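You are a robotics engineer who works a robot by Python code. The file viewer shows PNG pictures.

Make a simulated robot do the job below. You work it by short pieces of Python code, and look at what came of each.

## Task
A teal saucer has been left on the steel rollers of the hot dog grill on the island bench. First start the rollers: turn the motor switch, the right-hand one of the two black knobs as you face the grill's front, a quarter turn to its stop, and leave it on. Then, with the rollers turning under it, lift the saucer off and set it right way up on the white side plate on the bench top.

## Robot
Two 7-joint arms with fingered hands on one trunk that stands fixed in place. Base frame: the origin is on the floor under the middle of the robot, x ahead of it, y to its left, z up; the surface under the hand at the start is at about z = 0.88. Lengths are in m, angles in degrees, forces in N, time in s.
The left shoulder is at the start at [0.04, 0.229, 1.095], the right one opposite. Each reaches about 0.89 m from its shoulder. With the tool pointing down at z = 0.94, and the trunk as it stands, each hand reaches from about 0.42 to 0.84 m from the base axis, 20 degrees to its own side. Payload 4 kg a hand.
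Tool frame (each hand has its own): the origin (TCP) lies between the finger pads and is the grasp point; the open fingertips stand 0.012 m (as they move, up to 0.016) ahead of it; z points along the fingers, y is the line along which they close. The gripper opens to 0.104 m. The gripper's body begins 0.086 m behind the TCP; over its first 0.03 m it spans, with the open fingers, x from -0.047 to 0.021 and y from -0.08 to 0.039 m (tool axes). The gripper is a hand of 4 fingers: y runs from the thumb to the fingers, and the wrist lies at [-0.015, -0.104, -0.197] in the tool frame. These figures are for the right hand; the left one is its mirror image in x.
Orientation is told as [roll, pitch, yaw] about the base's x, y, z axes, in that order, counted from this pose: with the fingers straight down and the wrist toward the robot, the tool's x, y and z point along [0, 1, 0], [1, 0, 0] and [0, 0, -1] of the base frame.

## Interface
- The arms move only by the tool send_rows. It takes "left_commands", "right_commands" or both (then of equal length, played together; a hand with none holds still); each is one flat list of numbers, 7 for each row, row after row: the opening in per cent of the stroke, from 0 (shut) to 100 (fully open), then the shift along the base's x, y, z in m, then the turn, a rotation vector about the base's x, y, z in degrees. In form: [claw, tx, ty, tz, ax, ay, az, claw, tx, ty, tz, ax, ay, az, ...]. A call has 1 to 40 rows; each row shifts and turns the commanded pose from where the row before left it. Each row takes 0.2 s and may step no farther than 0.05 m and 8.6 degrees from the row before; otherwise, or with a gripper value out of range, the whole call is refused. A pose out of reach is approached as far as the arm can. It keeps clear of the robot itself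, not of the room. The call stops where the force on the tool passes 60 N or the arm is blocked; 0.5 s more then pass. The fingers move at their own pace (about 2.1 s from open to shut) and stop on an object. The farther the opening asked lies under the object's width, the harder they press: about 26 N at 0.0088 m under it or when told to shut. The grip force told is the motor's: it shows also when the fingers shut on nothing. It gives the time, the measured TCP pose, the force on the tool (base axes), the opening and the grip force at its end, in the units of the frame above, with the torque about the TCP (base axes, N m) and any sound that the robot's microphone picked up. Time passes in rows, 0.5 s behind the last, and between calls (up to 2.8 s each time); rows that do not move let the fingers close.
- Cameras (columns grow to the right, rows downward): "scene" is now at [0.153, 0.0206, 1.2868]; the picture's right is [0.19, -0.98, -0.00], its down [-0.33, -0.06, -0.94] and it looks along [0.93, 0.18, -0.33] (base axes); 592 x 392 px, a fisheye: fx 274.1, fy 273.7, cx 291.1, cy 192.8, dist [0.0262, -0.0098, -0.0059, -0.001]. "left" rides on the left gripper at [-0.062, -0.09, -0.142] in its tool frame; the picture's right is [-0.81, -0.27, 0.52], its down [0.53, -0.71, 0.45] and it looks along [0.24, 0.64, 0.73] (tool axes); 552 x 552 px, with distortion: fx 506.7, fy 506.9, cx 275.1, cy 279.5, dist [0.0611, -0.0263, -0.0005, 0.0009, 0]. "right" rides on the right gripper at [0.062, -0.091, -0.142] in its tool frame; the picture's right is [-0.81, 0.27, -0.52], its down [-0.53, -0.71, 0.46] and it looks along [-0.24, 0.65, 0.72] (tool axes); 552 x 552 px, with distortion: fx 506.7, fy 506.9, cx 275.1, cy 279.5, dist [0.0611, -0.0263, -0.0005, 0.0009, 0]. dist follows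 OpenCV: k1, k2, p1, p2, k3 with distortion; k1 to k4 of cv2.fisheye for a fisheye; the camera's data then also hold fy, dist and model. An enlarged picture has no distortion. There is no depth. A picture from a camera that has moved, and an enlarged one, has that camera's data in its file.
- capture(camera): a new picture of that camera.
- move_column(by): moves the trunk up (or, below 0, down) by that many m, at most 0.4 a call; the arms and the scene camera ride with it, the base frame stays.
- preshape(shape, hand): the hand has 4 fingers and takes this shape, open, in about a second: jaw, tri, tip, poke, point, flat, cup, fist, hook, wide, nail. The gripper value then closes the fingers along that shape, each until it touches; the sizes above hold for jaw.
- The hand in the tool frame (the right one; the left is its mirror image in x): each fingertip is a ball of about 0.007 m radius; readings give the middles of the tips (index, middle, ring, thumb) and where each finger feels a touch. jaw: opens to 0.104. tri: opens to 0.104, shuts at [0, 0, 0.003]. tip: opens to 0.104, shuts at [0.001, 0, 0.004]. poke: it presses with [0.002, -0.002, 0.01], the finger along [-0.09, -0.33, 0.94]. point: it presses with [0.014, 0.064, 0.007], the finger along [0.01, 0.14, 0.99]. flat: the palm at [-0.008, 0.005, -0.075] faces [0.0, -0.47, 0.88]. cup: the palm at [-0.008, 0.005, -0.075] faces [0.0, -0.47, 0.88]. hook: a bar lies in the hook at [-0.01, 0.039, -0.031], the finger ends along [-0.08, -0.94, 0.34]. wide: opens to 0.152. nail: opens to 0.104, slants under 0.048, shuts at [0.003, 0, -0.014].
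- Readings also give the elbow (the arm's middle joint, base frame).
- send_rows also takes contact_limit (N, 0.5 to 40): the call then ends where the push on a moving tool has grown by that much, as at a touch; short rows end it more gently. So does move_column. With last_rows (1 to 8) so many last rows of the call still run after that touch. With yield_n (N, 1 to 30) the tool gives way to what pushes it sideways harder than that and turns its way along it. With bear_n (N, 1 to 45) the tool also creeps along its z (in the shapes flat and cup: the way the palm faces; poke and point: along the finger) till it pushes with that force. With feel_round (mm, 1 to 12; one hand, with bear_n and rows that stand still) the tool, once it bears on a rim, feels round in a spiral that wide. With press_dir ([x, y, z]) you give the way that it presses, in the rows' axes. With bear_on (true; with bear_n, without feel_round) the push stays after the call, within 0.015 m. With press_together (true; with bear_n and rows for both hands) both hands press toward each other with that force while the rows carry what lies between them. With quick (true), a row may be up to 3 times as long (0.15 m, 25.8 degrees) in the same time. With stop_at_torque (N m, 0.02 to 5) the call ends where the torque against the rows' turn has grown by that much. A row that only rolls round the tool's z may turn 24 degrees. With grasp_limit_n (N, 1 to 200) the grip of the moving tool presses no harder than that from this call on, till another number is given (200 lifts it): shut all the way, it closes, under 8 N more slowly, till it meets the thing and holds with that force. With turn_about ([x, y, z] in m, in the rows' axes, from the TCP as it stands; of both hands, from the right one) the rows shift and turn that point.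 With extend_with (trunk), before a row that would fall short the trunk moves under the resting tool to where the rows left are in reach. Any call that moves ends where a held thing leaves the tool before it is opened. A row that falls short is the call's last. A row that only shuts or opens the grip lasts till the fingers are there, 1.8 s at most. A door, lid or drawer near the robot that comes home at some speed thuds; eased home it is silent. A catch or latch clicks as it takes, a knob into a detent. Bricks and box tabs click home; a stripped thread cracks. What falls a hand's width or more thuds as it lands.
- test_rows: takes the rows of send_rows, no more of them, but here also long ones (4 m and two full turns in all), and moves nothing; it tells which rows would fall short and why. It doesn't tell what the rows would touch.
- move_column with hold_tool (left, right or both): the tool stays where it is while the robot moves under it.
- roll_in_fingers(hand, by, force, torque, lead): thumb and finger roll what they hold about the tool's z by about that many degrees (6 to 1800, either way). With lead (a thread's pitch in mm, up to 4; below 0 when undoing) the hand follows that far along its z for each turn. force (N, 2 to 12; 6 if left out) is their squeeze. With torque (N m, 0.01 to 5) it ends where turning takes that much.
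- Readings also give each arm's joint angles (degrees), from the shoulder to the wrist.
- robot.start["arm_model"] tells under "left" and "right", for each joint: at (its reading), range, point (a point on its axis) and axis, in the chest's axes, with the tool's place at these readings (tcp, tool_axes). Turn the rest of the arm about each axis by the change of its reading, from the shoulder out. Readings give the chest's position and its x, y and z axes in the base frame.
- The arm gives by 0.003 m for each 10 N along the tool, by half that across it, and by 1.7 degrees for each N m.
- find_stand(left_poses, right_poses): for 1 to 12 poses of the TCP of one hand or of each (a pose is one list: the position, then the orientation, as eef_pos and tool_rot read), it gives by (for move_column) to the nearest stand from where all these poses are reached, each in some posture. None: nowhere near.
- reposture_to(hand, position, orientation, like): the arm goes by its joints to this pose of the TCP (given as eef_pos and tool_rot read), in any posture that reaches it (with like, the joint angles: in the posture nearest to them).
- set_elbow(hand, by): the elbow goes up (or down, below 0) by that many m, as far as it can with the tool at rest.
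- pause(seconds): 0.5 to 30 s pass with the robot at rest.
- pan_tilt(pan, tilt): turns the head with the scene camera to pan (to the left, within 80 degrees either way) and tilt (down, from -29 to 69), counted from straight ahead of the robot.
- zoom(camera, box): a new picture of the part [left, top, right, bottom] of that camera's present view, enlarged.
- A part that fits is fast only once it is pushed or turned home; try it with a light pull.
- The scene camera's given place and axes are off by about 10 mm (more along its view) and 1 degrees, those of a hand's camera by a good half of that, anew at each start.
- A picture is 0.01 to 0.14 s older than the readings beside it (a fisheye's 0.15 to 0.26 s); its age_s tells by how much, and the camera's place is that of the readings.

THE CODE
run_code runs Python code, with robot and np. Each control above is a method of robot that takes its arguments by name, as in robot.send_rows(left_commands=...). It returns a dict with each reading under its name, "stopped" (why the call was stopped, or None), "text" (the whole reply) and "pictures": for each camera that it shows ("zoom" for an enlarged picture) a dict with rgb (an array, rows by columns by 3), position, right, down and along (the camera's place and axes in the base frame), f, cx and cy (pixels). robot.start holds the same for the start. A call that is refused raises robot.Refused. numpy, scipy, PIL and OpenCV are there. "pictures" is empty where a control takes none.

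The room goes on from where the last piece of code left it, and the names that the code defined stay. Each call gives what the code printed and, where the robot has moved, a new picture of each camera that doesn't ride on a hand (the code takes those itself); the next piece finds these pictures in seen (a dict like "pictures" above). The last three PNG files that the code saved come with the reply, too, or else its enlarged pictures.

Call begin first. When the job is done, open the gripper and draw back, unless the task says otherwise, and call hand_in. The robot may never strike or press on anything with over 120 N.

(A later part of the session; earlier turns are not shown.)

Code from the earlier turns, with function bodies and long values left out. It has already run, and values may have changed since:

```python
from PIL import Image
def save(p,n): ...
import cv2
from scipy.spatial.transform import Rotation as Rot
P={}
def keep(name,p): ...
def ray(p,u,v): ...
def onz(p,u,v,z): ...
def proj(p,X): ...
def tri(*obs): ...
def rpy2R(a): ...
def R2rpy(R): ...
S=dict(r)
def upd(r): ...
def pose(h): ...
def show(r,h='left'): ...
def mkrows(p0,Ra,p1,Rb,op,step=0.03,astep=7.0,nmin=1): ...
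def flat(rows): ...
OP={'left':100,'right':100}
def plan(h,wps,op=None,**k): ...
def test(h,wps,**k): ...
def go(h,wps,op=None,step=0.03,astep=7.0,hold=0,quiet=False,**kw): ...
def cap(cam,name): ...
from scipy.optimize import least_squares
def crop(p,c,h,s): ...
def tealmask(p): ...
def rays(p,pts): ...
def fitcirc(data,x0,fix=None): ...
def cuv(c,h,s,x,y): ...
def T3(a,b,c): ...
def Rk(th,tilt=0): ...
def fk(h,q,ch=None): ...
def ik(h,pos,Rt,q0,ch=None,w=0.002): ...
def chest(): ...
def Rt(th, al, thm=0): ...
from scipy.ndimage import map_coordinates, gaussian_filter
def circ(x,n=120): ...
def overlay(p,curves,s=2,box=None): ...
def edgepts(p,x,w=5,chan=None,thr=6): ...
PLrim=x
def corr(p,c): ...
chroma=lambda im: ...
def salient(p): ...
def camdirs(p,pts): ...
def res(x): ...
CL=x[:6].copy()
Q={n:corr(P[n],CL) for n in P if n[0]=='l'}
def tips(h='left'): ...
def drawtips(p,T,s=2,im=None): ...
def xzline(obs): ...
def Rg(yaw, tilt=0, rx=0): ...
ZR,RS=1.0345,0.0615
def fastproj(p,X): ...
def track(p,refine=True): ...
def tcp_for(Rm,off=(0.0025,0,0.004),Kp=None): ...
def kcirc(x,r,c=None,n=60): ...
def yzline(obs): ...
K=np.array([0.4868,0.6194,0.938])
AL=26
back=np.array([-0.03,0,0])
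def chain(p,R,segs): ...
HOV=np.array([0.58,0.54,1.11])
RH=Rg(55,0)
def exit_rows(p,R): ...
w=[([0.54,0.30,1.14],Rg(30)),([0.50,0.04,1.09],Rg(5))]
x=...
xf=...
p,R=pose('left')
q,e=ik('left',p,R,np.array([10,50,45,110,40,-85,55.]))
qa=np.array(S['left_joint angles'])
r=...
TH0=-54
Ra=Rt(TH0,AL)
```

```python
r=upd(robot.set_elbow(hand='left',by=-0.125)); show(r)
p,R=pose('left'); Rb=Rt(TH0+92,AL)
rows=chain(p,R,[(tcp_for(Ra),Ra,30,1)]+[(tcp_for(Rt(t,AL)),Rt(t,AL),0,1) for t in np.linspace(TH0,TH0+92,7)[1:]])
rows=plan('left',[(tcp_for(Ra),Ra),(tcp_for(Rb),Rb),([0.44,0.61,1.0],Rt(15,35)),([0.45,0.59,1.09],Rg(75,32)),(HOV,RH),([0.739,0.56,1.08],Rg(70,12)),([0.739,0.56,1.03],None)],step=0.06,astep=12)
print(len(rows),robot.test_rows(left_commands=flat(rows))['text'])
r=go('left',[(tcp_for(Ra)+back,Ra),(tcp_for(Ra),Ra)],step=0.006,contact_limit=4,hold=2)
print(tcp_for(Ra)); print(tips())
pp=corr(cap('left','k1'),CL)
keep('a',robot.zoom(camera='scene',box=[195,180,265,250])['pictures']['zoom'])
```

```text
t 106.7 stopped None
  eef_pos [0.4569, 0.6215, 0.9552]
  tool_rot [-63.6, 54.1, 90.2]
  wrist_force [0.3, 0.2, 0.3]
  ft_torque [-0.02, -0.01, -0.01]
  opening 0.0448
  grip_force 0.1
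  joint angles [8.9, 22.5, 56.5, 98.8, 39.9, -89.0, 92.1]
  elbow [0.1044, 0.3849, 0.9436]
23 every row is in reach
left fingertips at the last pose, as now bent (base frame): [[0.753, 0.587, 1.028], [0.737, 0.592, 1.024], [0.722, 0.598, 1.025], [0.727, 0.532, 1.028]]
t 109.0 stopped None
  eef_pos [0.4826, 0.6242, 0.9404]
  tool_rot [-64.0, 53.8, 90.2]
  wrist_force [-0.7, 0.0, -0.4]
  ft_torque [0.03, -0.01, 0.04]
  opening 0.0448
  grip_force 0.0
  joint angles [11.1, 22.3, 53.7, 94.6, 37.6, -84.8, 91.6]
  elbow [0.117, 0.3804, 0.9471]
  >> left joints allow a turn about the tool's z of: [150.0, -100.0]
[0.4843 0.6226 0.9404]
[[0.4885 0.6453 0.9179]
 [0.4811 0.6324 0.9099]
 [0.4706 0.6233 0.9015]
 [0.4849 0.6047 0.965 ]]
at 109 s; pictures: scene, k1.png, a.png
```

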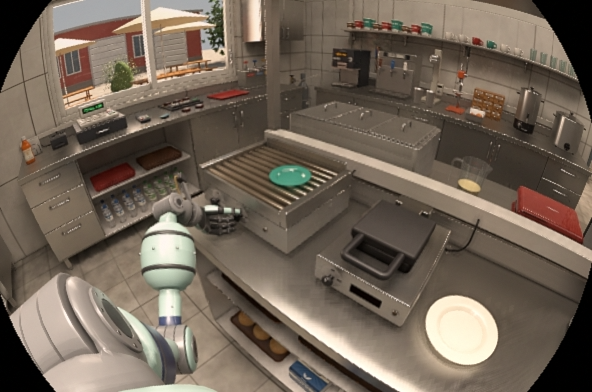

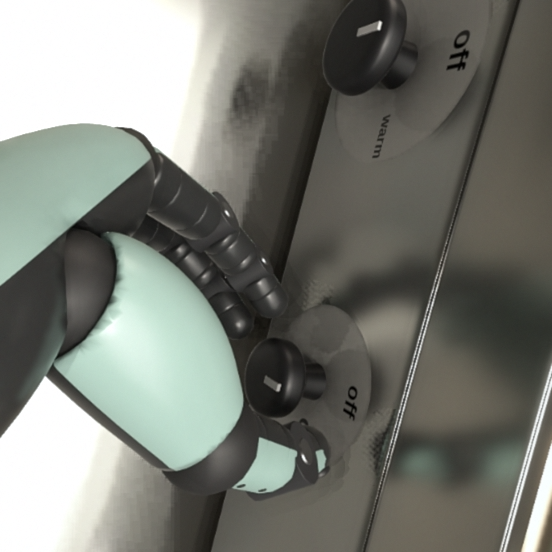

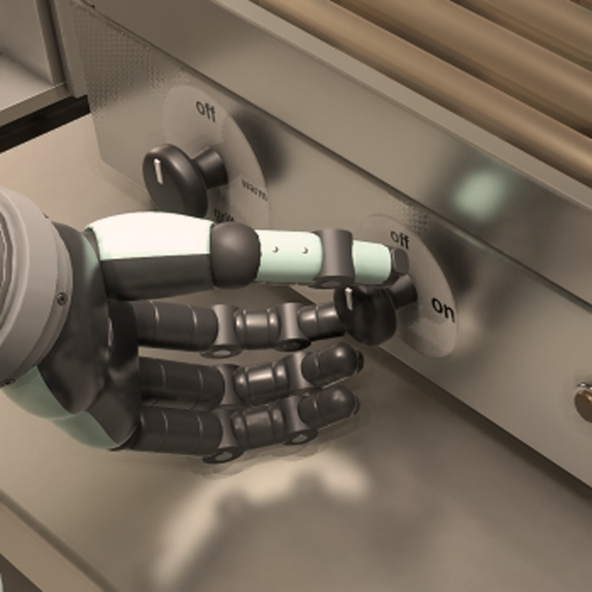

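```python
r=go('left',[(tcp_for(Ra)+[0.001,0,0],Ra)],hold=2,quiet=True); print(r['left_eef_pos'])
r=go('left',[(None,None)],op=0,hold=3,grasp_limit_n=18); print(r['text']); print(tips())
pp=corr(cap('left','k2'),CL)
Image.fromarray(drawtips(pp,tips(),s=4,im=overlay(pp,[(kcirc(0.482,0.0135),(255,0,0)),(kcirc(0.490,0.0135),(0,255,0))],s=4))[1100:2000,700:1600]).save('b.png')
keep('a',robot.zoom(camera='scene',box=[195,180,265,250])['pictures']['zoom'])
```

```text
[0.4843, 0.6225, 0.9415]
t 111.6 stopped None
  eef_pos [0.4851, 0.6215, 0.9426]
  tool_rot [-63.9, 54.1, 90.0]
  wrist_force [2.3, 1.1, 1.8]
  ft_torque [0.01, -0.05, -0.04]
  opening 0.0188
  grip_force 18.3
  joint angles [11.6, 22.5, 53.3, 94.2, 37.7, -85.0, 91.7]
  elbow [0.121, 0.384, 0.9466]
  >> left_touch: [[-0.0035, 0.0136, 0.0018], [0.0086, 0.0138, 0.0039], -, [0.0014, -0.0117, 0.0037]]
  >> left joints allow a turn about the tool's z of: [150.0, -100.0]
t: 111.6
left_eef_pos: [0.4851, 0.6215, 0.9426]
left_tool_rot: [-63.9, 54.1, 90.0]
left_wrist_force: [2.3, 1.1, 1.8]
left_mean force: [0.28, -0.01, 0.35]
left_ft_torque: [0.01, -0.05, -0.04]
left_opening: 0.0188
left_grip_force: 18.3
left_shape: wide
left_fingertips: [[-0.0054, 0.0159, 0.0048], [0.0111, 0.0183, 0.005], [0.0267, 0.0118, 0.0001], [-0.0002, -0.0169, 0.0033]]
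left_touch: [[-0.0035, 0.0136, 0.0018], [0.0086, 0.0138, 0.0039], -, [0.0014, -0.0117, 0.0037]]
left_joint angles: [11.6, 22.5, 53.3, 94.2, 37.7, -85.0, 91.7]
left_elbow: [0.121, 0.384, 0.9466]
right_eef_pos: [0.3804, -0.3588, 1.2492]
right_tool_rot: [0.4, 0.0, 10.2]
right_wrist_force: [0.6, 0.2, 0.6]
right_mean force: [0.27, -0.07, 0.1]
right_ft_torque: [-0.02, -0.03, 0.01]
right_opening: 0.1038
right_grip_force: 0.1
right_shape: jaw
right_fingertips: [[0.0053, 0.0578, 0.0034], [-0.0109, 0.0596, 0.004], [-0.0276, 0.0584, 0.0005], [0.0, -0.0588, 0.0025]]
right_joint angles: [123.2, 88.3, -80.3, 128.3, -81.7, 90.4, -147.7]
right_elbow: [0.0685, -0.57, 1.2733]
left joints allow a turn about the tool's z of: [150.0, -100.0]
trunk travel left (down, up): [-0.45, 0.057]
chest position: [0.0163, 0.0001, 1.2458]
chest axes: [[0.9999, 0.0, -0.0134], [0.0, 1.0, 0.0002], [0.0134, -0.0002, 0.9999]]
head pan, tilt: [41.9, 30.0]
[[0.4918 0.633  0.9313]
 [0.4847 0.6224 0.9206]
 [0.4734 0.609  0.919 ]
 [0.4882 0.6106 0.9555]]
at 112 s; pictures: scene, k2.png, b.png, a.png
```

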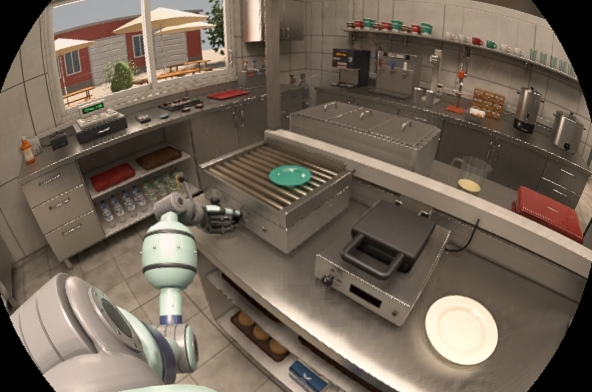

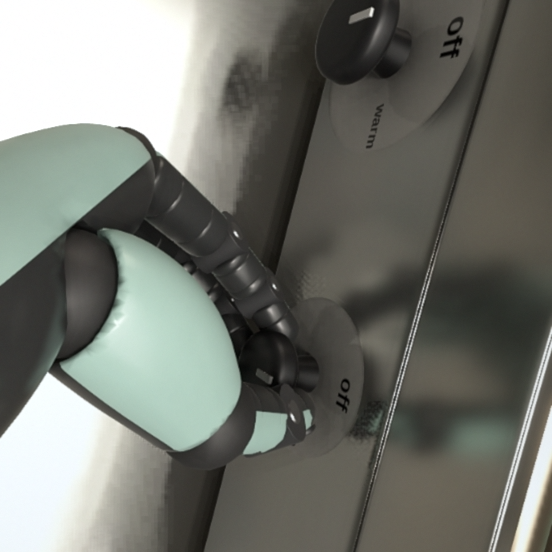

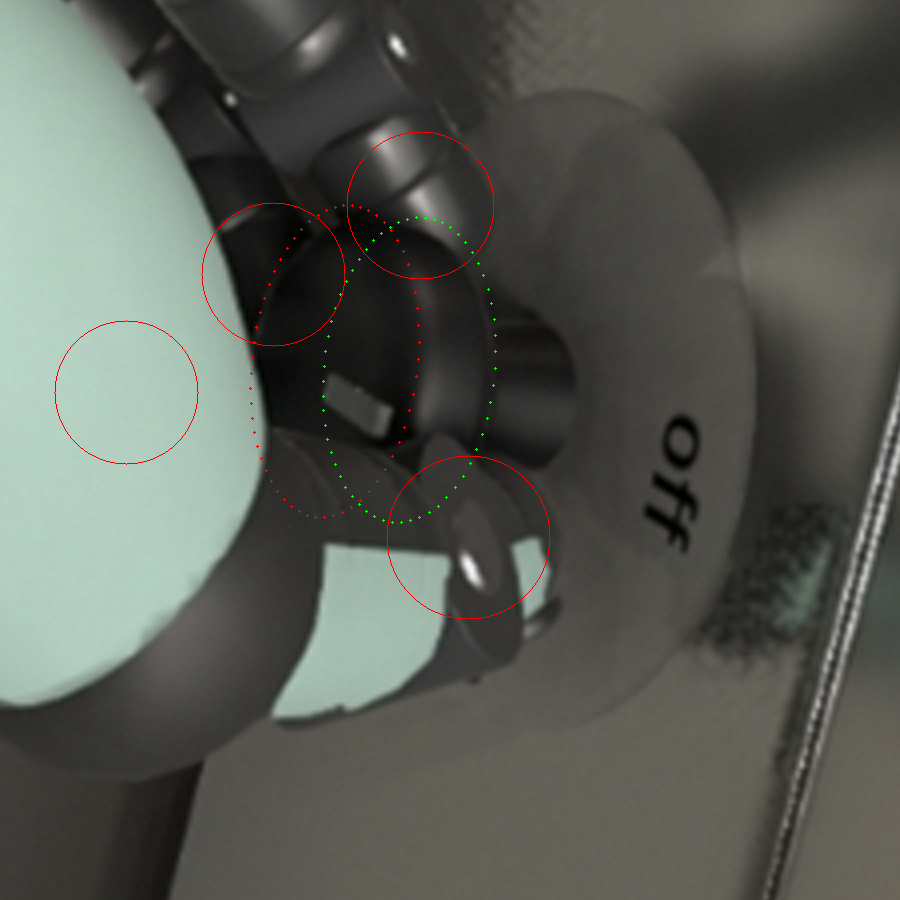

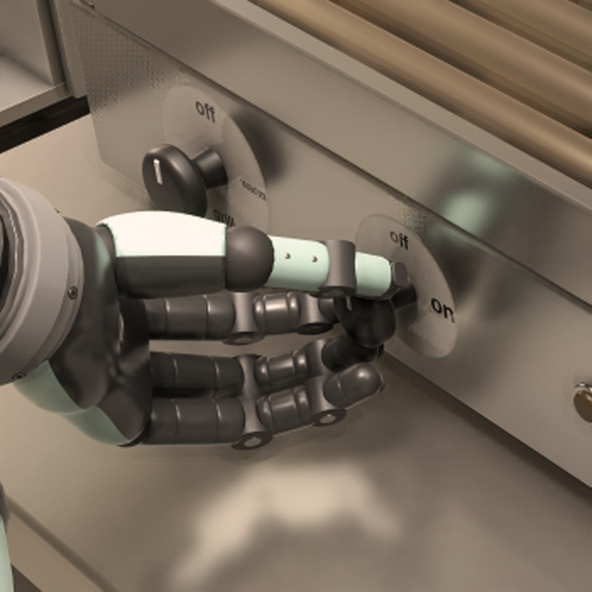

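```python
T=tips()[[0,1,3]][:,1:]
A=2*(T[1:]-T[0]); b=(T[1:]**2).sum(1)-(T[0]**2).sum(); cc=np.linalg.solve(A,b); print('circumcentre',cc,np.linalg.norm(T[0]-cc))
p,R=pose('left'); KC=np.array([0.486,*(0.5*(cc+K[1:]))]); print(KC); Rgrip=R.copy(); koff=R.T@(KC-p)
def turned(): return Rot.from_matrix(pose('left')[1]@Rgrip.T).as_rotvec(degrees=True)[0]
def turn(steps,**kw):
    p,R=pose('left')
    rows=[[0,0,0,0,float(s),0,0] for s in steps]
    return upd(robot.send_rows(left_commands=flat(rows),turn_about=list(map(float,R@koff)),**kw))
r=turn([4]*4+[0,0],stop_at_torque=0.3); show(r); print(turned(), r.get('left_mean force'))
pp=corr(cap('left','k3'),CL)
```

```text
circumcentre [0.6158 0.9379] 0.018437166875542872
[0.486  0.6176 0.9379]
t 113.0 stopped None
  eef_pos [0.4854, 0.6199, 0.9428]
  tool_rot [-64.0, 38.3, 90.1]
  wrist_force [3.9, 1.3, 1.4]
  ft_torque [-0.05, -0.05, -0.06]
  opening 0.0175
  grip_force 18.3
  joint angles [7.4, 19.5, 50.0, 101.1, 30.4, -75.3, 86.9]
  elbow [0.0991, 0.3661, 0.9347]
  >> left_touch: [[-0.0038, 0.014, 0.0], [0.0094, 0.0135, 0.0035], -, [0.0002, -0.0113, 0.0019]]
  >> left joints allow a turn about the tool's z of: [60.0, -140.0]
15.80005545843675 [2.92, 1.87, 1.33]
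at 113 s; pictures: scene, k3.png
```

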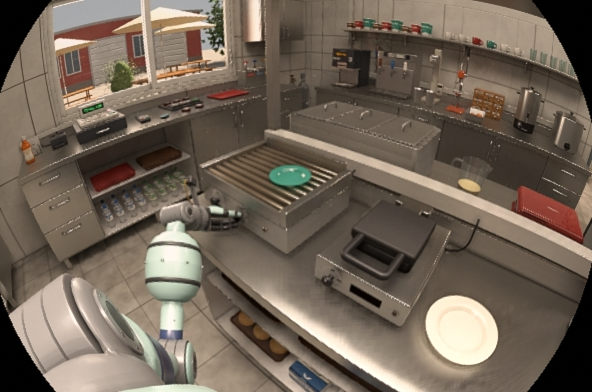

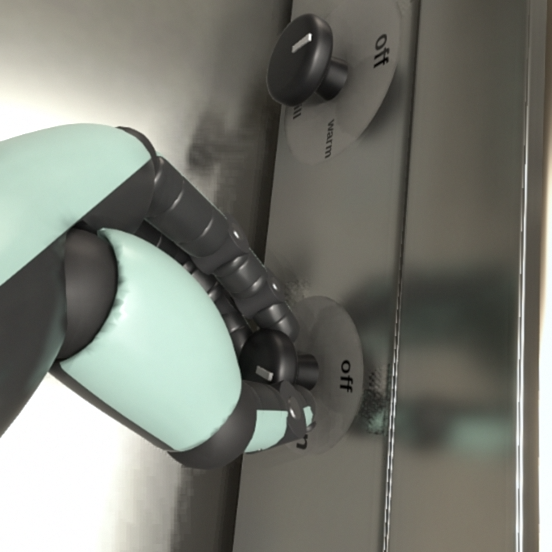

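```python
def look():
    pp=corr(robot.capture(camera='left')['pictures']['left'],CL); c,q,n,e=track(pp)
    return dict(t=S['t']-pp['age_s'],c=c,q=q,n=n,e=e,p=pp)
ZG=1.030
def moving_grasp(c,v,Rm,age=0.05):
    p,R=pose('left'); off=(Rm@np.array([0.003,0,0]))[:2]
    tgt=lambda k,zz: np.array([*(c+v*(0.2*k+0.33+age)-off),zz])
    n1=max(3,int(np.ceil(np.linalg.norm(tgt(4,1.075)-p)/0.04)),int(np.ceil(np.linalg.norm(Rot.from_matrix(Rm@R.T).as_rotvec(degrees=True))/8)))
    rows=mkrows(p,R,tgt(n1,1.075),Rm,100,step=1,astep=100,nmin=n1); k=n1; last=tgt(k,1.075)
    for zz,op in [(1.06,100),(1.045,100),(1.035,100),(ZG,100),(ZG,100)]+[(ZG,50)]*5+[(ZG+0.005,50),(ZG+0.015,50),(ZG+0.035,50),(ZG+0.06,50)]:
        k+=1; q=tgt(k,zz); rows.append([op,*map(float,q-last),0,0,0]); last=q
    OP['left']=50
    return upd(robot.send_rows(left_commands=flat(rows),grasp_limit_n=10))
LOG=[]
r=turn([7]*8+[4]*7,stop_at_torque=0.18); show(r); a1=turned(); print('turned',a1)
if a1<84:
    r=turn([3]*int((99-a1)/3),stop_at_torque=0.18); show(r); a1=turned(); print('turned',a1)
kp=robot.capture(camera='left')['pictures']['left']; sp=robot.capture(camera='scene')['pictures']['scene']
print('scene track',track(sp,False))
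if a1>=84:
    p,R=pose('left'); OP['left']=100
    r=upd(robot.send_rows(left_commands=flat(exit_rows(p,R)))); show(r)
    LOG.append(look()); upd(robot.pause(seconds=0.6)); LOG.append(look())
    a,b=LOG[-2:]; v=(b['c']-a['c'])/(b['t']-a['t']); print([(l['t'],l['c'],l['q'],l['n'],l['e']) for l in LOG],'v',v)
    if not r['stopped'] and min(a['n'],b['n'])>30 and v[0]<-0.004 and (b['c'][0]-0.53)/-v[0]<10:
        r=moving_grasp(b['c'],v,RH); show(r)
    save(b['p'],'b.png')
keep('c',robot.zoom(camera='scene',box=[195,180,265,250])['pictures']['zoom']); save(kp,'a.png')
```

```text
t 116.4 stopped None
  eef_pos [0.4854, 0.6156, 0.9378]
  tool_rot [-63.3, -45.3, 89.4]
  wrist_force [4.6, 6.3, 0.9]
  ft_torque [-0.15, 0.09, 0.01]
  opening 0.0181
  grip_force 17.8
  joint angles [-0.1, 3.2, 44.1, 96.7, -17.9, 2.0, 60.7]
  elbow [0.0634, 0.2647, 0.903]
  >> left_touch: [[-0.0039, 0.0159, -0.0007], [0.0093, 0.0166, 0.0039], -, [-0.0002, -0.0092, 0.0018]]
  >> left joints allow a turn about the tool's z of: [300.0, -270.0]
  >> heard: click
turned 99.40162537300533
scene track (array([0.674, 0.582]), 0.64, 0, 0)
t 121.8 stopped None
  eef_pos [0.5808, 0.5374, 1.1114]
  tool_rot [0.3, -0.2, 54.7]
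  wrist_force [-0.4, -0.3, 0.2]
  ft_torque [0.04, 0.0, -0.01]
  opening 0.1507
  grip_force 0.1
  joint angles [50.6, 46.8, -10.6, 89.8, 18.3, -109.4, 45.4]
  elbow [0.2466, 0.4798, 1.1152]
  >> left joints allow a turn about the tool's z of: [120.0, -20.0]
[(121.761, array([0.6128, 0.5609]), 0.89, 110, 0.0003), (122.475, array([0.6077, 0.559 ]), 0.9, 118, 0.0004)] v [-0.0072 -0.0026]
at 123 s; pictures: scene, b.png, c.png, a.png
```

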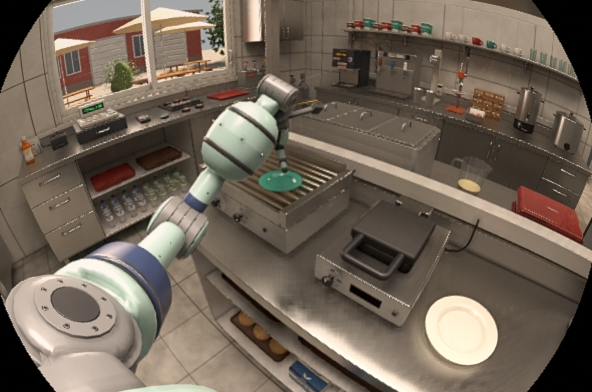

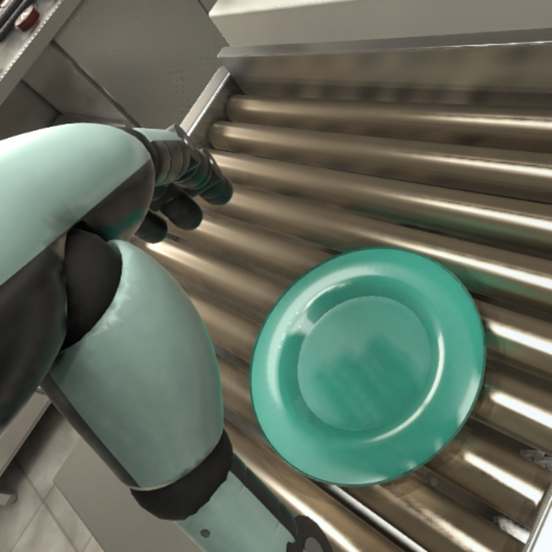

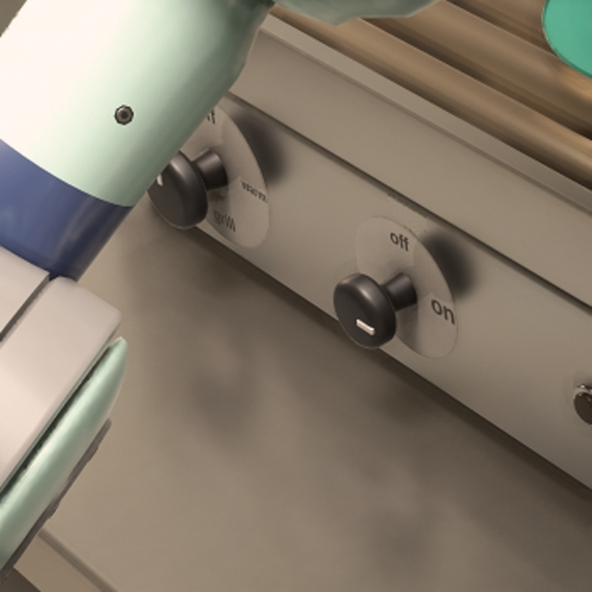

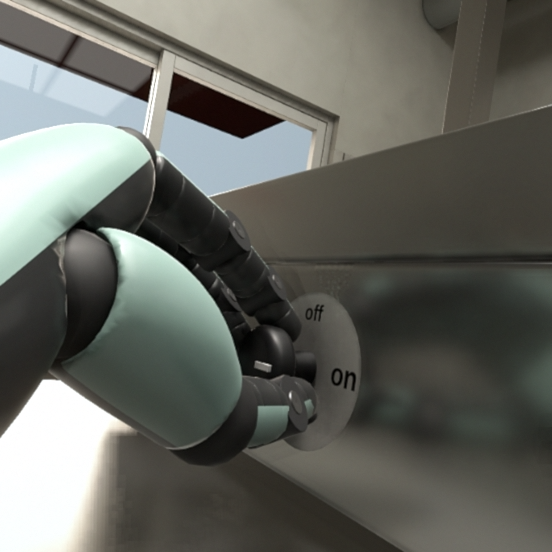

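```python
V=np.array([-0.005,0.0]); ZG=1.029
def grasp_try(ZG):
    Rm=RH; off=(Rm@np.array([0.004,0,0]))[:2]
    l1=look(); c=l1['c']; print('look1',c,l1['q'],l1['n'],l1['e'])
    p,R=pose('left')
    rows=mkrows(p,R,[*(c+V*1.4-off),1.068],Rm,100,step=0.02,nmin=3)
    r=upd(robot.send_rows(left_commands=flat(rows))); pred=c+V*(0.2*len(rows)+0.65)
    l2=look(); print('look2',r['t'],l2['c'],l2['q'],l2['n'],l2['e'],'pred',pred); LOG.extend([l1,l2])
    c=l2['c'] if (l2['n']>25 and np.linalg.norm(l2['c']-pred)<0.010) else pred
    p,R=pose('left'); last=p; rows=[]
    seq=[(1.056,100),(1.044,100),(1.034,100),(ZG,100),(ZG,100),(ZG,50),(ZG,50),(ZG,50),(ZG,50),(ZG,50)]
    for k,(zz,op) in enumerate(seq,1):
        q=np.array([*(c+V*(0.2*min(k,8)+0.40)-off),zz]); rows.append([op,*map(float,q-last),0,0,0]); last=q
    OP['left']=50
    r=upd(robot.send_rows(left_commands=flat(rows),grasp_limit_n=10)); show(r); print(r['left_fingertips'])
    return r
r=grasp_try(ZG)
g1=robot.capture(camera='left')['pictures']['left']
if r['left_opening']<0.105:
    print('missed; retry lower')
    p,R=pose('left'); upd(robot.send_rows(left_commands=flat([[100,0,0,0.005,0,0,0],[100,0,0,0.02,0,0,0],[100,0,0,0.02,0,0,0]])))
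    r=grasp_try(ZG-0.004)
if r['left_opening']>=0.105:
    r=upd(robot.send_rows(left_commands=flat([[50,0,0,dz,0,0,0] for dz in (0.002,0.004,0.006,0.008,0.01,0.01,0.006,0.003,0,0)]))); show(r); print(r['left_fingertips'],r.get('left_mean force'))
save(g1,'a.png'); g2=cap('left','b'); keep('c',robot.zoom(camera='scene',box=[215,110,335,230])['pictures']['zoom'])
```

```text
look1 [0.5916 0.5586] 0.88 109 0.0005
look2 127.0 [0.5875 0.5601] 0.66 66 0.0003 pred [0.5853 0.5586]
t 130.3 stopped None
  eef_pos [0.5803, 0.5573, 1.0321]
  tool_rot [0.1, -0.1, 55.1]
  wrist_force [-1.5, -1.0, 1.7]
  ft_torque [-0.05, -0.02, 0.0]
  opening 0.1154
  grip_force 9.6
  joint angles [40.1, 48.0, -9.0, 88.2, 19.1, -99.3, 48.9]
  elbow [0.2135, 0.4818, 1.0809]
  >> left_touch: [[-0.0046, 0.0568, -0.0023], [0.0114, 0.0568, -0.0012], [0.0261, 0.0545, -0.0009], [-0.0005, -0.0636, -0.0014]]
  >> left joints allow a turn about the tool's z of: [110.0, -80.0]
[[-0.0059, 0.0615, 0.0004], [0.011, 0.0612, 0.002], [0.028, 0.0593, 0.0006], [0.0, -0.069, -0.0041]]
t 131.8 stopped stopped in row 5 (left hand): the held thing left the tool; the commanded pose is now the measured one
  eef_pos [0.5814, 0.5556, 1.0478]
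  tool_rot [0.2, -0.2, 55.1]
  wrist_force [-0.5, 1.0, -0.1]
  ft_torque [-0.01, 0.0, -0.01]
  opening 0.0817
  grip_force 10.1
  joint angles [42.1, 47.9, -9.2, 88.3, 19.0, -101.1, 48.0]
  elbow [0.2188, 0.4792, 1.0897]
  >> left joints allow a turn about the tool's z of: [110.0, -40.0]
  >> stopped in row 5 (left hand): the held thing left the tool; the commanded pose is now the measured one
[[-0.0063, 0.0417, 0.0049], [0.0109, 0.0491, 0.0039], [0.0272, 0.0562, 0.0006], [0.0001, -0.0498, 0.0031]] None
at 133 s; pictures: scene, a.png, b.png, c.png
```

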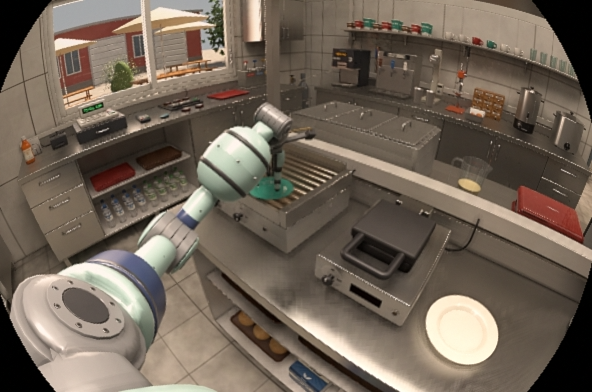

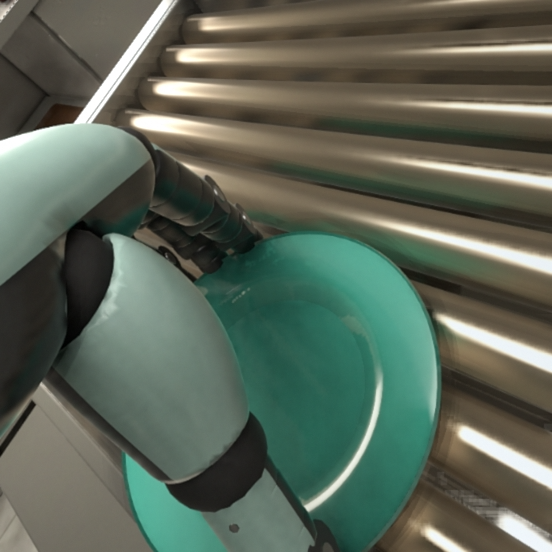

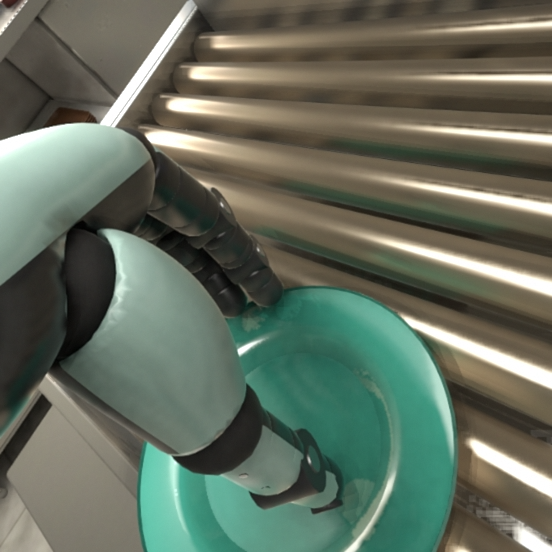

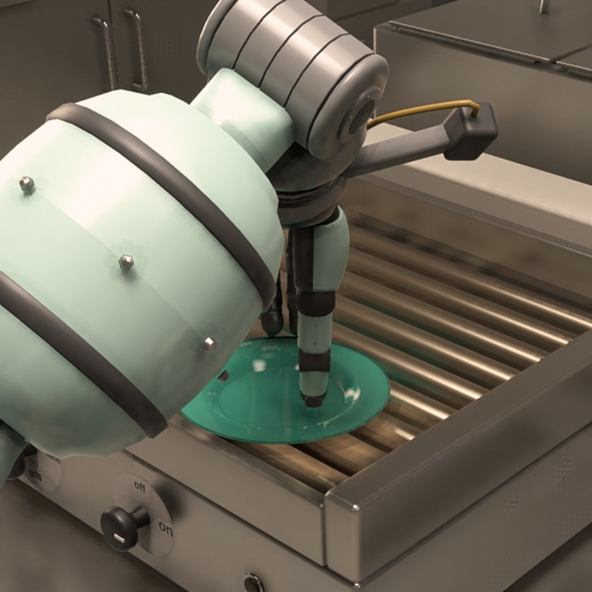

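```python
Rm=Rg(55,0,-2.0); ZG=1.0285; off=(Rm@np.array([0.004,0.001,0]))[:2]; V=np.array([-0.004,0.0])
def good(l,pred,tol): return l['n']>25 and l['e']<0.0015 and np.linalg.norm(l['c']-pred)<tol
def send(rows,**k): return upd(robot.send_rows(left_commands=flat(rows),**k))
def torows(c,seq,R1=None,lag=0.4,kmax=99):
    p,R=pose('left'); last=p; rows=[]; rv=Rot.from_matrix(Rm@R.T).as_rotvec(degrees=True)/min(2,len(seq))
    for k,(zz,op) in enumerate(seq,1):
        q=np.array([*(c+V*(0.2*min(k,kmax)+lag)-off),zz]); rows.append([op,*map(float,q-last),*(map(float,rv) if k<=2 else (0,0,0))]); last=q
    return rows
pred=np.array([0.557,0.555]); l1=look(); print('l1',l1['c'],l1['q'],l1['n'],l1['e'])
c=l1['c'] if good(l1,pred,0.03) else pred
r=send(torows(c,[(1.052,100),(1.053,100),(1.052,100)],lag=0.8),grasp_limit_n=10)
pred=c+V*1.3; l2=look(); print('l2',r['t'],r['left_opening'],l2['c'],l2['q'],l2['n'],l2['e'])
c=l2['c'] if good(l2,pred,0.02) else pred
r=send(torows(c,[(1.042,100),(1.033,100),(ZG,100)],lag=0.8))
pred=c+V*1.2; l3=look(); print('l3',r['t'],r['left_eef_pos'],r['left_opening'],l3['c'],l3['q'],l3['n'],l3['e'])
c=l3['c'] if good(l3,pred,0.008) else pred
if np.linalg.norm(l3['c']-l1['c'])<0.004: V=V*0.3
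OP['left']=50
r=send(torows(c,[(ZG,100),(ZG,50),(ZG,50),(ZG,50),(ZG,50)],lag=0.5,kmax=3)); show(r); print(r['left_fingertips'])
def depth(r):
    t=r.get('left_touch'); 
    if t is None: return None
    if isinstance(t,str): t=eval(t.replace('-,','None,').replace('-]','None]'))
    return [None if (a is None or isinstance(a,str)) else round(b[2]-a[2],4) for a,b in zip(t,r['left_fingertips'])]
try: d=depth(r)
except Exception as ex: d=None; print(ex)
print('tip centre below the contact by',d)
g1=robot.capture(camera='left')['pictures']['left']
ok=d is not None and r['left_opening']>0.105 and d[3] is not None and d[3]>0.0003 and any(x is not None and x>0.0003 for x in d[:3])
if ok:
    r=send([[50,dx,0,dz,0,0,0] for dx,dz in ((0,0.002),(0.001,0.003),(0.003,0.004),(0.008,0.003),(0.012,0.002),(0.014,0.001),(0.014,0.001),(0.012,0.001),(0.008,0.001),(0.004,0),(0,0),(0,0))]); show(r); print(r['left_fingertips'],r.get('left_mean force'),depth(r))
save(g1,'a.png'); g2=cap('left','b'); keep('c',robot.zoom(camera='scene',box=[215,120,335,240])['pictures']['zoom'])
```

```text
l1 [0.5415 0.547 ] 0.38 48 0.0003
l2 136.6 0.129 [0.5373 0.5482] 0.59 68 0.0002
l3 137.7 [0.5347, 0.545, 1.0289] 0.1518 [0.5367 0.5492] 0.54 56 0.0001
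t 139.3 stopped None
  eef_pos [0.5347, 0.5457, 1.0294]
  tool_rot [-0.1, -2.2, 55.0]
  wrist_force [0.3, 0.3, 0.5]
  ft_torque [0.04, -0.01, 0.04]
  opening 0.1209
  grip_force 10.2
  joint angles [28.7, 51.0, -2.2, 101.3, 20.5, -102.3, 52.5]
  elbow [0.1715, 0.4959, 1.0686]
  >> left_touch: [[-0.0059, 0.0604, -0.0017], [0.0085, 0.0597, -0.0006], -, [-0.0002, -0.0616, -0.0071]]
  >> left joints allow a turn about the tool's z of: [150.0, -30.0]
[[-0.0059, 0.065, -0.001], [0.0107, 0.0641, 0.0], [0.0274, 0.0609, 0.0003], [0.0002, -0.0677, -0.0045]]
tip centre below the contact by [0.0007, 0.0006, None, 0.0026]
t 141.9 stopped None
  eef_pos [0.6109, 0.5459, 1.0468]
  tool_rot [0.1, -2.0, 54.9]
  wrist_force [-0.2, -0.1, -2.1]
  ft_torque [0.01, -0.01, 0.0]
  opening 0.1138
  grip_force 10.3
  joint angles [46.4, 44.4, -12.4, 83.4, 14.8, -98.5, 47.6]
  elbow [0.2425, 0.464, 1.0923]
  >> left_touch: [[-0.0062, 0.0593, 0.0], [0.0086, 0.0592, 0.0003], [0.0258, 0.0523, -0.0015], [0.0004, -0.0606, -0.0059]]
  >> left joints allow a turn about the tool's z of: [110.0, -70.0]
[[-0.0054, 0.0643, 0.0002], [0.0113, 0.0629, 0.0022], [0.0278, 0.0569, -0.0004], [0.0007, -0.0673, -0.0033]] [0.16, -0.11, -1.22] [0.0002, 0.0019, 0.0011, 0.0026]
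at 143 s; pictures: scene, a.png, b.png, c.png
```

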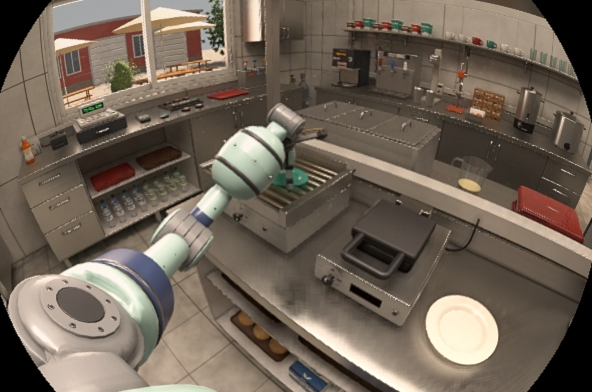

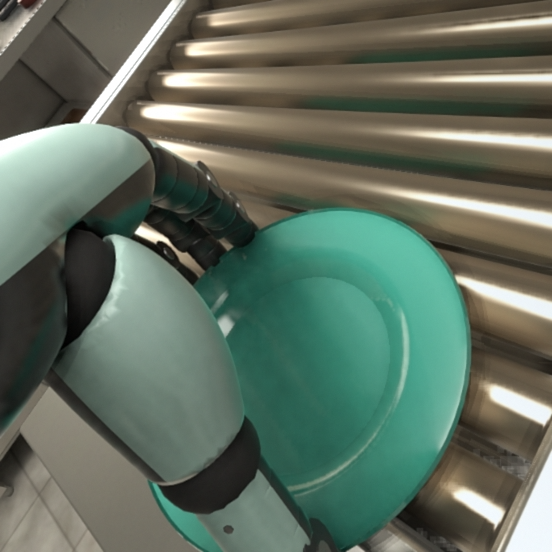

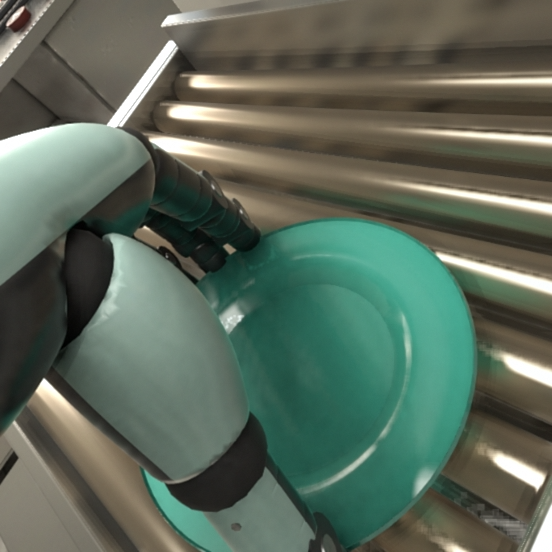

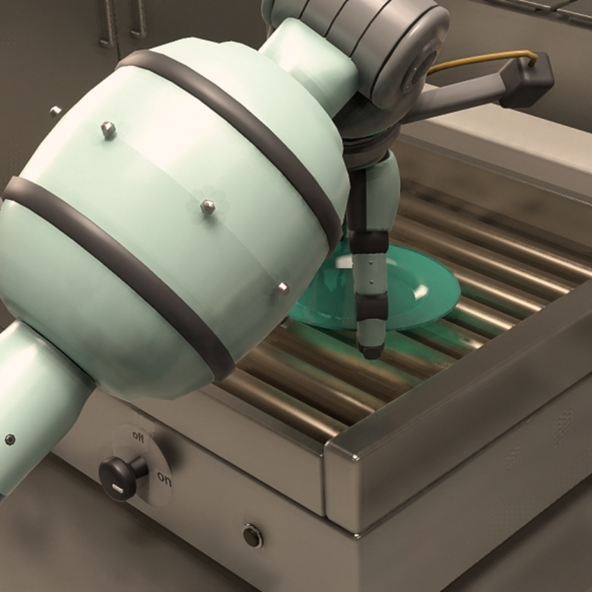

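```python
def inhand(pp,x0=None,tool=None):
    p,R=tool or pose('left')
    q=corr(pp,CL)
    # camera in the tool frame
    t=dict(q); t['position']=R.T@(q['position']-p)
    for k in ('right','down','along'): t[k]=R.T@q[k]
    x=np.array([0,0,-0.003,0,0.]) if x0 is None else x0.copy()
    def ring(x,n=160):
        a=np.linspace(0,2*np.pi,n,endpoint=False); C=np.stack([RS*np.cos(a),RS*np.sin(a),0*a],1)
        return x[:3]+C@Rot.from_rotvec([x[3],x[4],0]).as_matrix().T
    g=gaussian_filter(chroma(pp['rgb'].astype(float)),0.6); bright=pp['rgb'][...,0].astype(float)
    for w in (14,6,4):
        uv=proj(t,ring(x)); tg=np.roll(uv,-1,0)-np.roll(uv,1,0); n=np.stack([tg[:,1],-tg[:,0]],1); n/=np.linalg.norm(n,axis=1)[:,None]; n*=np.sign(((uv-uv.mean(0))*n).sum(1))[:,None]
        s=np.arange(-w,w+.01,0.25); pts=[]
        for a,b in zip(uv,n):
            if not(w+1<a[0]<550-w and w+1<a[1]<550-w): continue
            if not((a[0]>268 and a[1]<400) or a[0]>365 or (a[0]<200 and a[1]>485 and a[1]-485>(a[0]-155)*1.3)): continue
            pr=map_coordinates(g,[a[1]+s*b[1],a[0]+s*b[0]],order=1); d=-(pr[4:]-pr[:-4]); i=d.argmax()
            if d[i]>6 and 0<i<len(d)-1: pts.append(a+s[i+2]*b)
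        o,D=rays(t,pts)
        def f(x):
            nn=Rot.from_rotvec([x[3],x[4],0]).as_matrix()[:,2]; X=o+D*(((x[:3]-o)@nn)/(D@nn))[:,None]
            return np.linalg.norm(X-x[:3],axis=1)-RS-0.0003
        sl=least_squares(f,x,loss='soft_l1',f_scale=0.0003,x_scale=[.001,.001,.001,.02,.02]); x=sl.x
    return x,len(pts),float(np.median(abs(sl.fun)))
def rep(pp,**k):
    x,n,e=inhand(pp,**k); print('in hand',x[:3],'tilt',np.degrees(x[3:]).round(1),n,round(e,5)); return x
rep(g2)
for k in range(3):
    r=upd(robot.pause(seconds=3)); print(r['t'],r['left_opening'],r['left_grip_force'],r.get('left_mean force'),r.get('left_touch'),r['left_fingertips'])
    pp=cap('left','b'); XH=rep(pp)
```

```text
in hand [-0.0019 -0.0002  0.0005] tilt [2.6 4.2] 84 0.00011
147.7 0.0853 1.4 [0.06, -0.14, -0.7] [None, None, None, [0.0002, -0.0518, 0.008]] [[-0.0062, 0.0479, 0.0043], [0.0104, 0.0462, 0.0043], [0.0263, 0.05, 0.0002], [-0.0002, -0.0561, 0.0014]]
in hand [0.0023 0.0117 0.022 ] tilt [-1.2 -3.7] 73 0.00013
151.2 0.0763 0.0 [-0.35, -0.16, 0.49] [None, None, None, [0.0006, -0.0436, 0.0088]] [[-0.0066, 0.0444, 0.0034], [0.0107, 0.0458, 0.004], [0.0269, 0.0448, 0.0001], [0.0002, -0.0467, 0.0027]]
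Traceback (most recent call last):
  File "code40", line 32, in <module>
    pp=cap('left','b'); XH=rep(pp)
                           ~~~^^^^
  File "code40", line 28, in rep
    x,n,e=inhand(pp,**k); print('in hand',x[:3],'tilt',np.degrees(x[3:]).round(1),n,round(e,5)); return x
          ~~~~~~^^^^^^^^
  File "code40", line 25, in inhand
    sl=least_squares(f,x,loss='soft_l1',f_scale=0.0003,x_scale=[.001,.001,.001,.02,.02]); x=sl.x
  File "code40", line 23, in f
    nn=Rot.from_rotvec([x[3],x[4],0]).as_matrix()[:,2]; X=o+D*(((x[:3]-o)@nn)/(D@nn))[:,None]
                                                                               ~^~~
ValueError: matmul: Input operand 1 has a mismatch in its core dimension 0, with gufunc signature (n?,k),(k,m?)->(n?,m?) (size 3 is different from 0)
at 151 s; pictures: scene, b.png
```

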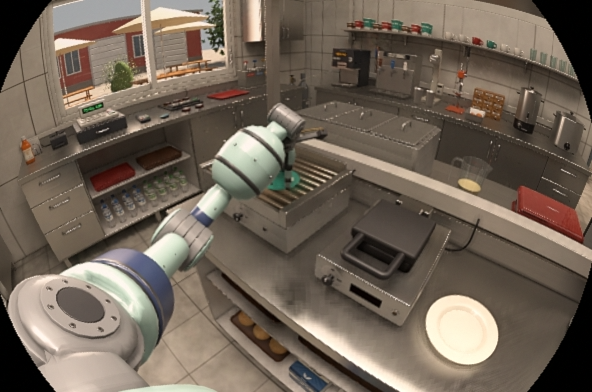

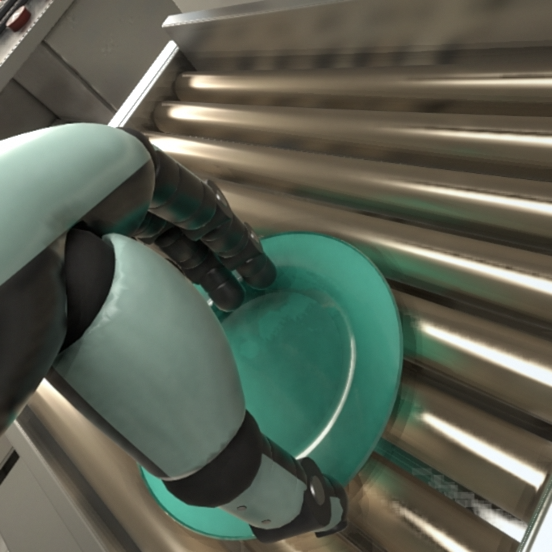

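```python
p,R=pose('left'); OP['left']=100
rows=chain(p,R,[(p+[0,0,0.008],None,50,1),(p+[0,0,0.02],None,100,1),([0.545,0.555,1.075],Rg(10,0,0),100,6)])
r=send(rows); show(r)
hist=[]
for k in range(40):
    l=look(); hist.append((S['t'],*l['c'])); print(round(S['t'],1),l['c'],l['q'],l['n'],l['e'])
    if l['n']>25 and l['c'][0]<0.527:
        print('going over: catch'); Rm=Rg(10,0,-2); off=(Rm@np.array([0.005,0.001,0]))[:2]; V=np.array([-0.004,0])
        r=send(torows(l['c'],[(1.055,100),(1.04,100),(1.028,100),(1.026,100),(1.026,50),(1.026,50),(1.026,50),(1.026,50)],kmax=6),grasp_limit_n=6); OP['left']=50; show(r); break
    if len(hist)>8 and abs(hist[-1][1]-hist[-8][1])<0.0015: break
    upd(robot.pause(seconds=0.7))
save(l['p'],'a.png'); keep('c',robot.zoom(camera='scene',box=[200,120,320,240])['pictures']['zoom'])
```

```text
t 155.4 stopped None
  eef_pos [0.5448, 0.5537, 1.0746]
  tool_rot [0.0, -0.2, 9.7]
  wrist_force [0.3, 0.3, -0.1]
  ft_torque [0.03, 0.03, -0.01]
  opening 0.1516
  grip_force 0.1
  joint angles [30.7, 58.6, 4.4, 92.5, 52.8, -88.2, 7.8]
  elbow [0.1566, 0.5254, 1.1076]
  >> left joints allow a turn about the tool's z of: [90.0, -70.0]
155.4 [0.5794 0.5735] 0.7 79 0.0002
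156.3 [0.5761 0.574 ] 0.69 76 0.0002
157.2 [0.572 0.574] 0.67 73 0.0001
158.0 [0.5678 0.574 ] 0.66 74 0.0002
158.9 [0.5637 0.5742] 0.63 70 0.0003
159.8 [0.5591 0.5743] 0.55 39 0.0007
160.6 [0.5554 0.5739] 0.6 56 0.0002
161.5 [0.5515 0.5741] 0.59 60 0.0002
162.3 [0.5474 0.5741] 0.57 64 0.0001
163.2 [0.5433 0.5741] 0.55 62 0.0001
164.0 [0.5393 0.5741] 0.54 61 0.0001
164.9 [0.5363 0.5741] 0.52 60 0.0001
165.7 [0.5362 0.5743] 0.53 60 0.0001
166.6 [0.5363 0.5745] 0.53 60 0.0002
167.4 [0.5362 0.5747] 0.52 60 0.0001
168.3 [0.5362 0.5749] 0.52 60 0.0001
169.2 [0.5361 0.5752] 0.52 61 0.0002
170.1 [0.5361 0.5752] 0.51 60 0.0001
170.9 [0.536  0.5752] 0.5 60 0.0001
at 171 s; pictures: scene, a.png, c.png
```

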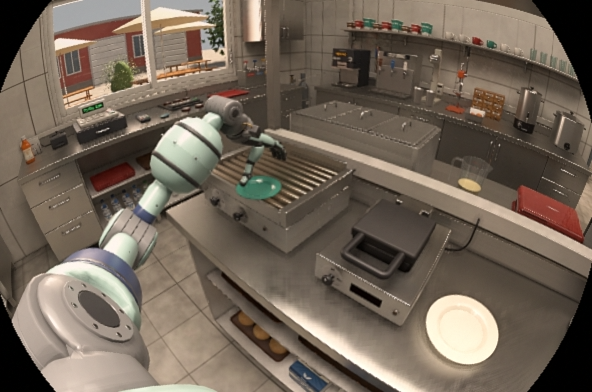

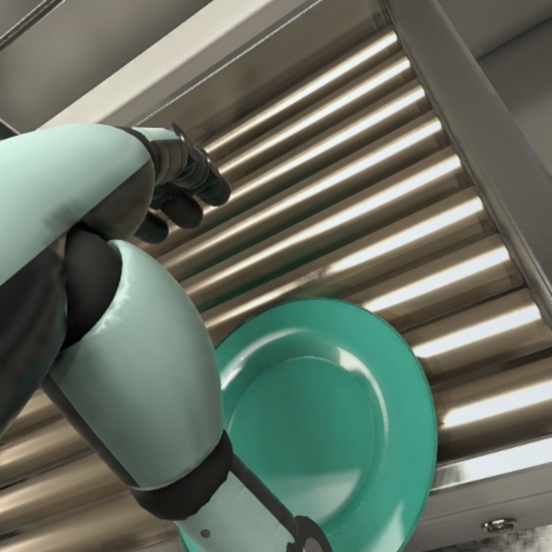

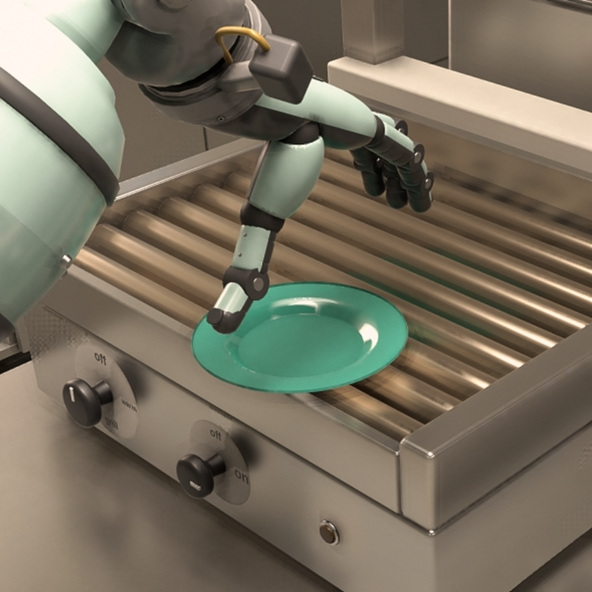

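```python
Rv=Rg(58,-20)
test('right',[([0.42,-0.18,1.27],Rv)])
r=go('right',[([0.42,-0.18,1.27],Rv)])
upd(robot.preshape(shape='wide',hand='right')); upd(robot.pan_tilt(pan=-30,tilt=20))
ims=[]
for op in (80,76,3):
    r=go('right',[(None,None)],op=op,hold=2,quiet=True); print(op,r['right_opening'],r['right_fingertips'])
    sp=robot.capture(camera='scene')['pictures']['scene']; u,v=proj(sp,pose('right')[0]+[0,0,0.04])[0]
    zp=robot.zoom(camera='scene',box=[int(u-85),int(v-85),int(u+85),int(v+85)])['pictures']['zoom']; P['hand%d'%op]=zp; zp['tool']=pose('right'); zp['tips']=tips('right')
    ims.append(zp['rgb'])
Image.fromarray(np.hstack(ims)).save('a.png'); print(look()['c'],S['t'])
```

```text
8 rows: every row is in reach
right fingertips at the last pose, as now bent (base frame): [[0.445, -0.126, 1.269], [0.459, -0.134, 1.262], [0.473, -0.143, 1.26], [0.388, -0.229, 1.267]]
t 176.3 stopped None
  eef_pos [0.4217, -0.1791, 1.2708]
  tool_rot [19.7, 0.1, 58.0]
  wrist_force [-0.1, 0.2, -0.1]
  ft_torque [-0.04, 0.0, 0.02]
  opening 0.1038
  grip_force 0.1
  joint angles [91.4, 56.6, -53.3, 107.6, -59.4, 87.3, -170.9]
  elbow [0.2485, -0.5035, 1.2645]
  >> right joints allow a turn about the tool's z of: [170.0, 0.0]
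80 0.1212 [[0.0061, 0.0682, -0.0017], [-0.0114, 0.0677, -0.0007], [-0.0281, 0.0683, -0.0052], [0.0003, -0.0679, -0.0025]]
76 0.1135 [[0.0065, 0.0641, -0.0001], [-0.0126, 0.0656, 0.0003], [-0.0267, 0.065, -0.0027], [-0.0002, -0.065, -0.0005]]
3 0.0044 [[0.0061, 0.0089, 0.0036], [-0.0098, 0.0091, 0.0037], [-0.0279, 0.0107, 0.0001], [0.0006, -0.0099, 0.0036]]
[0.5362 0.5756] 186.2
at 188 s; pictures: scene, a.png
```

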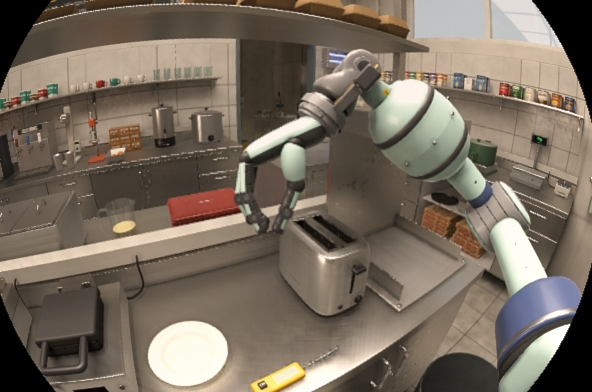

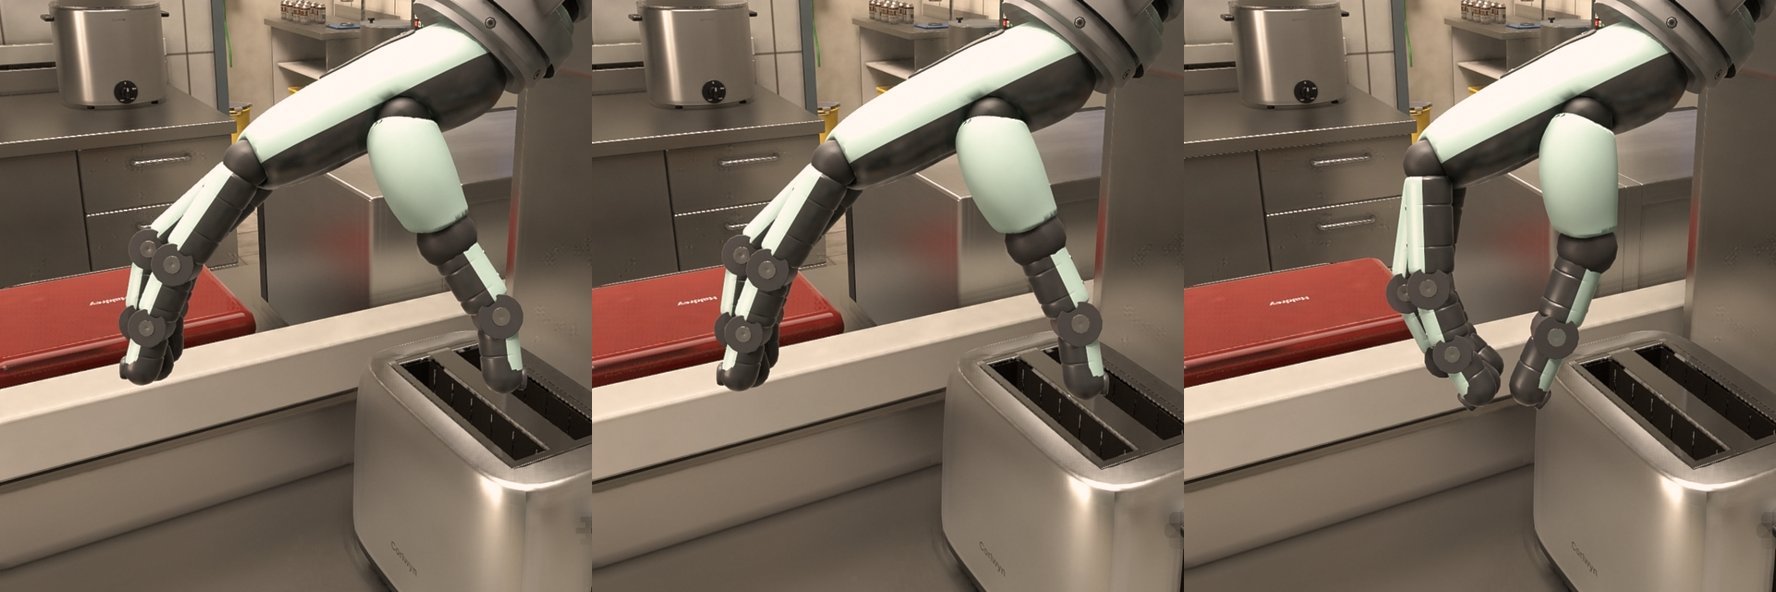

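```python
go('right',[([0.38,-0.36,1.25],rpy2R([0,0,10]))],op=60,quiet=True)
upd(robot.pan_tilt(pan=42,tilt=30))
def rect(p,z,xr=(0.48,0.82),yr=(0.44,0.84),s=0.0005):
    X,Y=np.meshgrid(np.arange(*xr,s),np.arange(*yr,s)); u,v,ok=fastproj(p,np.stack([X.ravel(),Y.ravel(),np.full(X.size,z)],1))
    im=cv2.remap(p['rgb'],u.reshape(X.shape).astype(np.float32),v.reshape(X.shape).astype(np.float32),cv2.INTER_LINEAR)*ok.reshape(X.shape)[...,None].astype(np.uint8)
    for x in np.arange(0.50,0.82,0.02):
        i=int(round((x-xr[0])/s)); cv2.line(im,(i,0),(i,14),(255,0,0),1); cv2.putText(im,'%d'%round(x*100),(i-8,26),0,0.4,(255,255,0),1)
    return im
Image.fromarray(np.hstack([rect(Q[n],1.009) for n in ['l7','l8','l6']])).save('a.png')
l=look(); print(l['c'],S['t'])
```

```text
[0.536  0.5759] 193.6
at 195 s; pictures: scene
```

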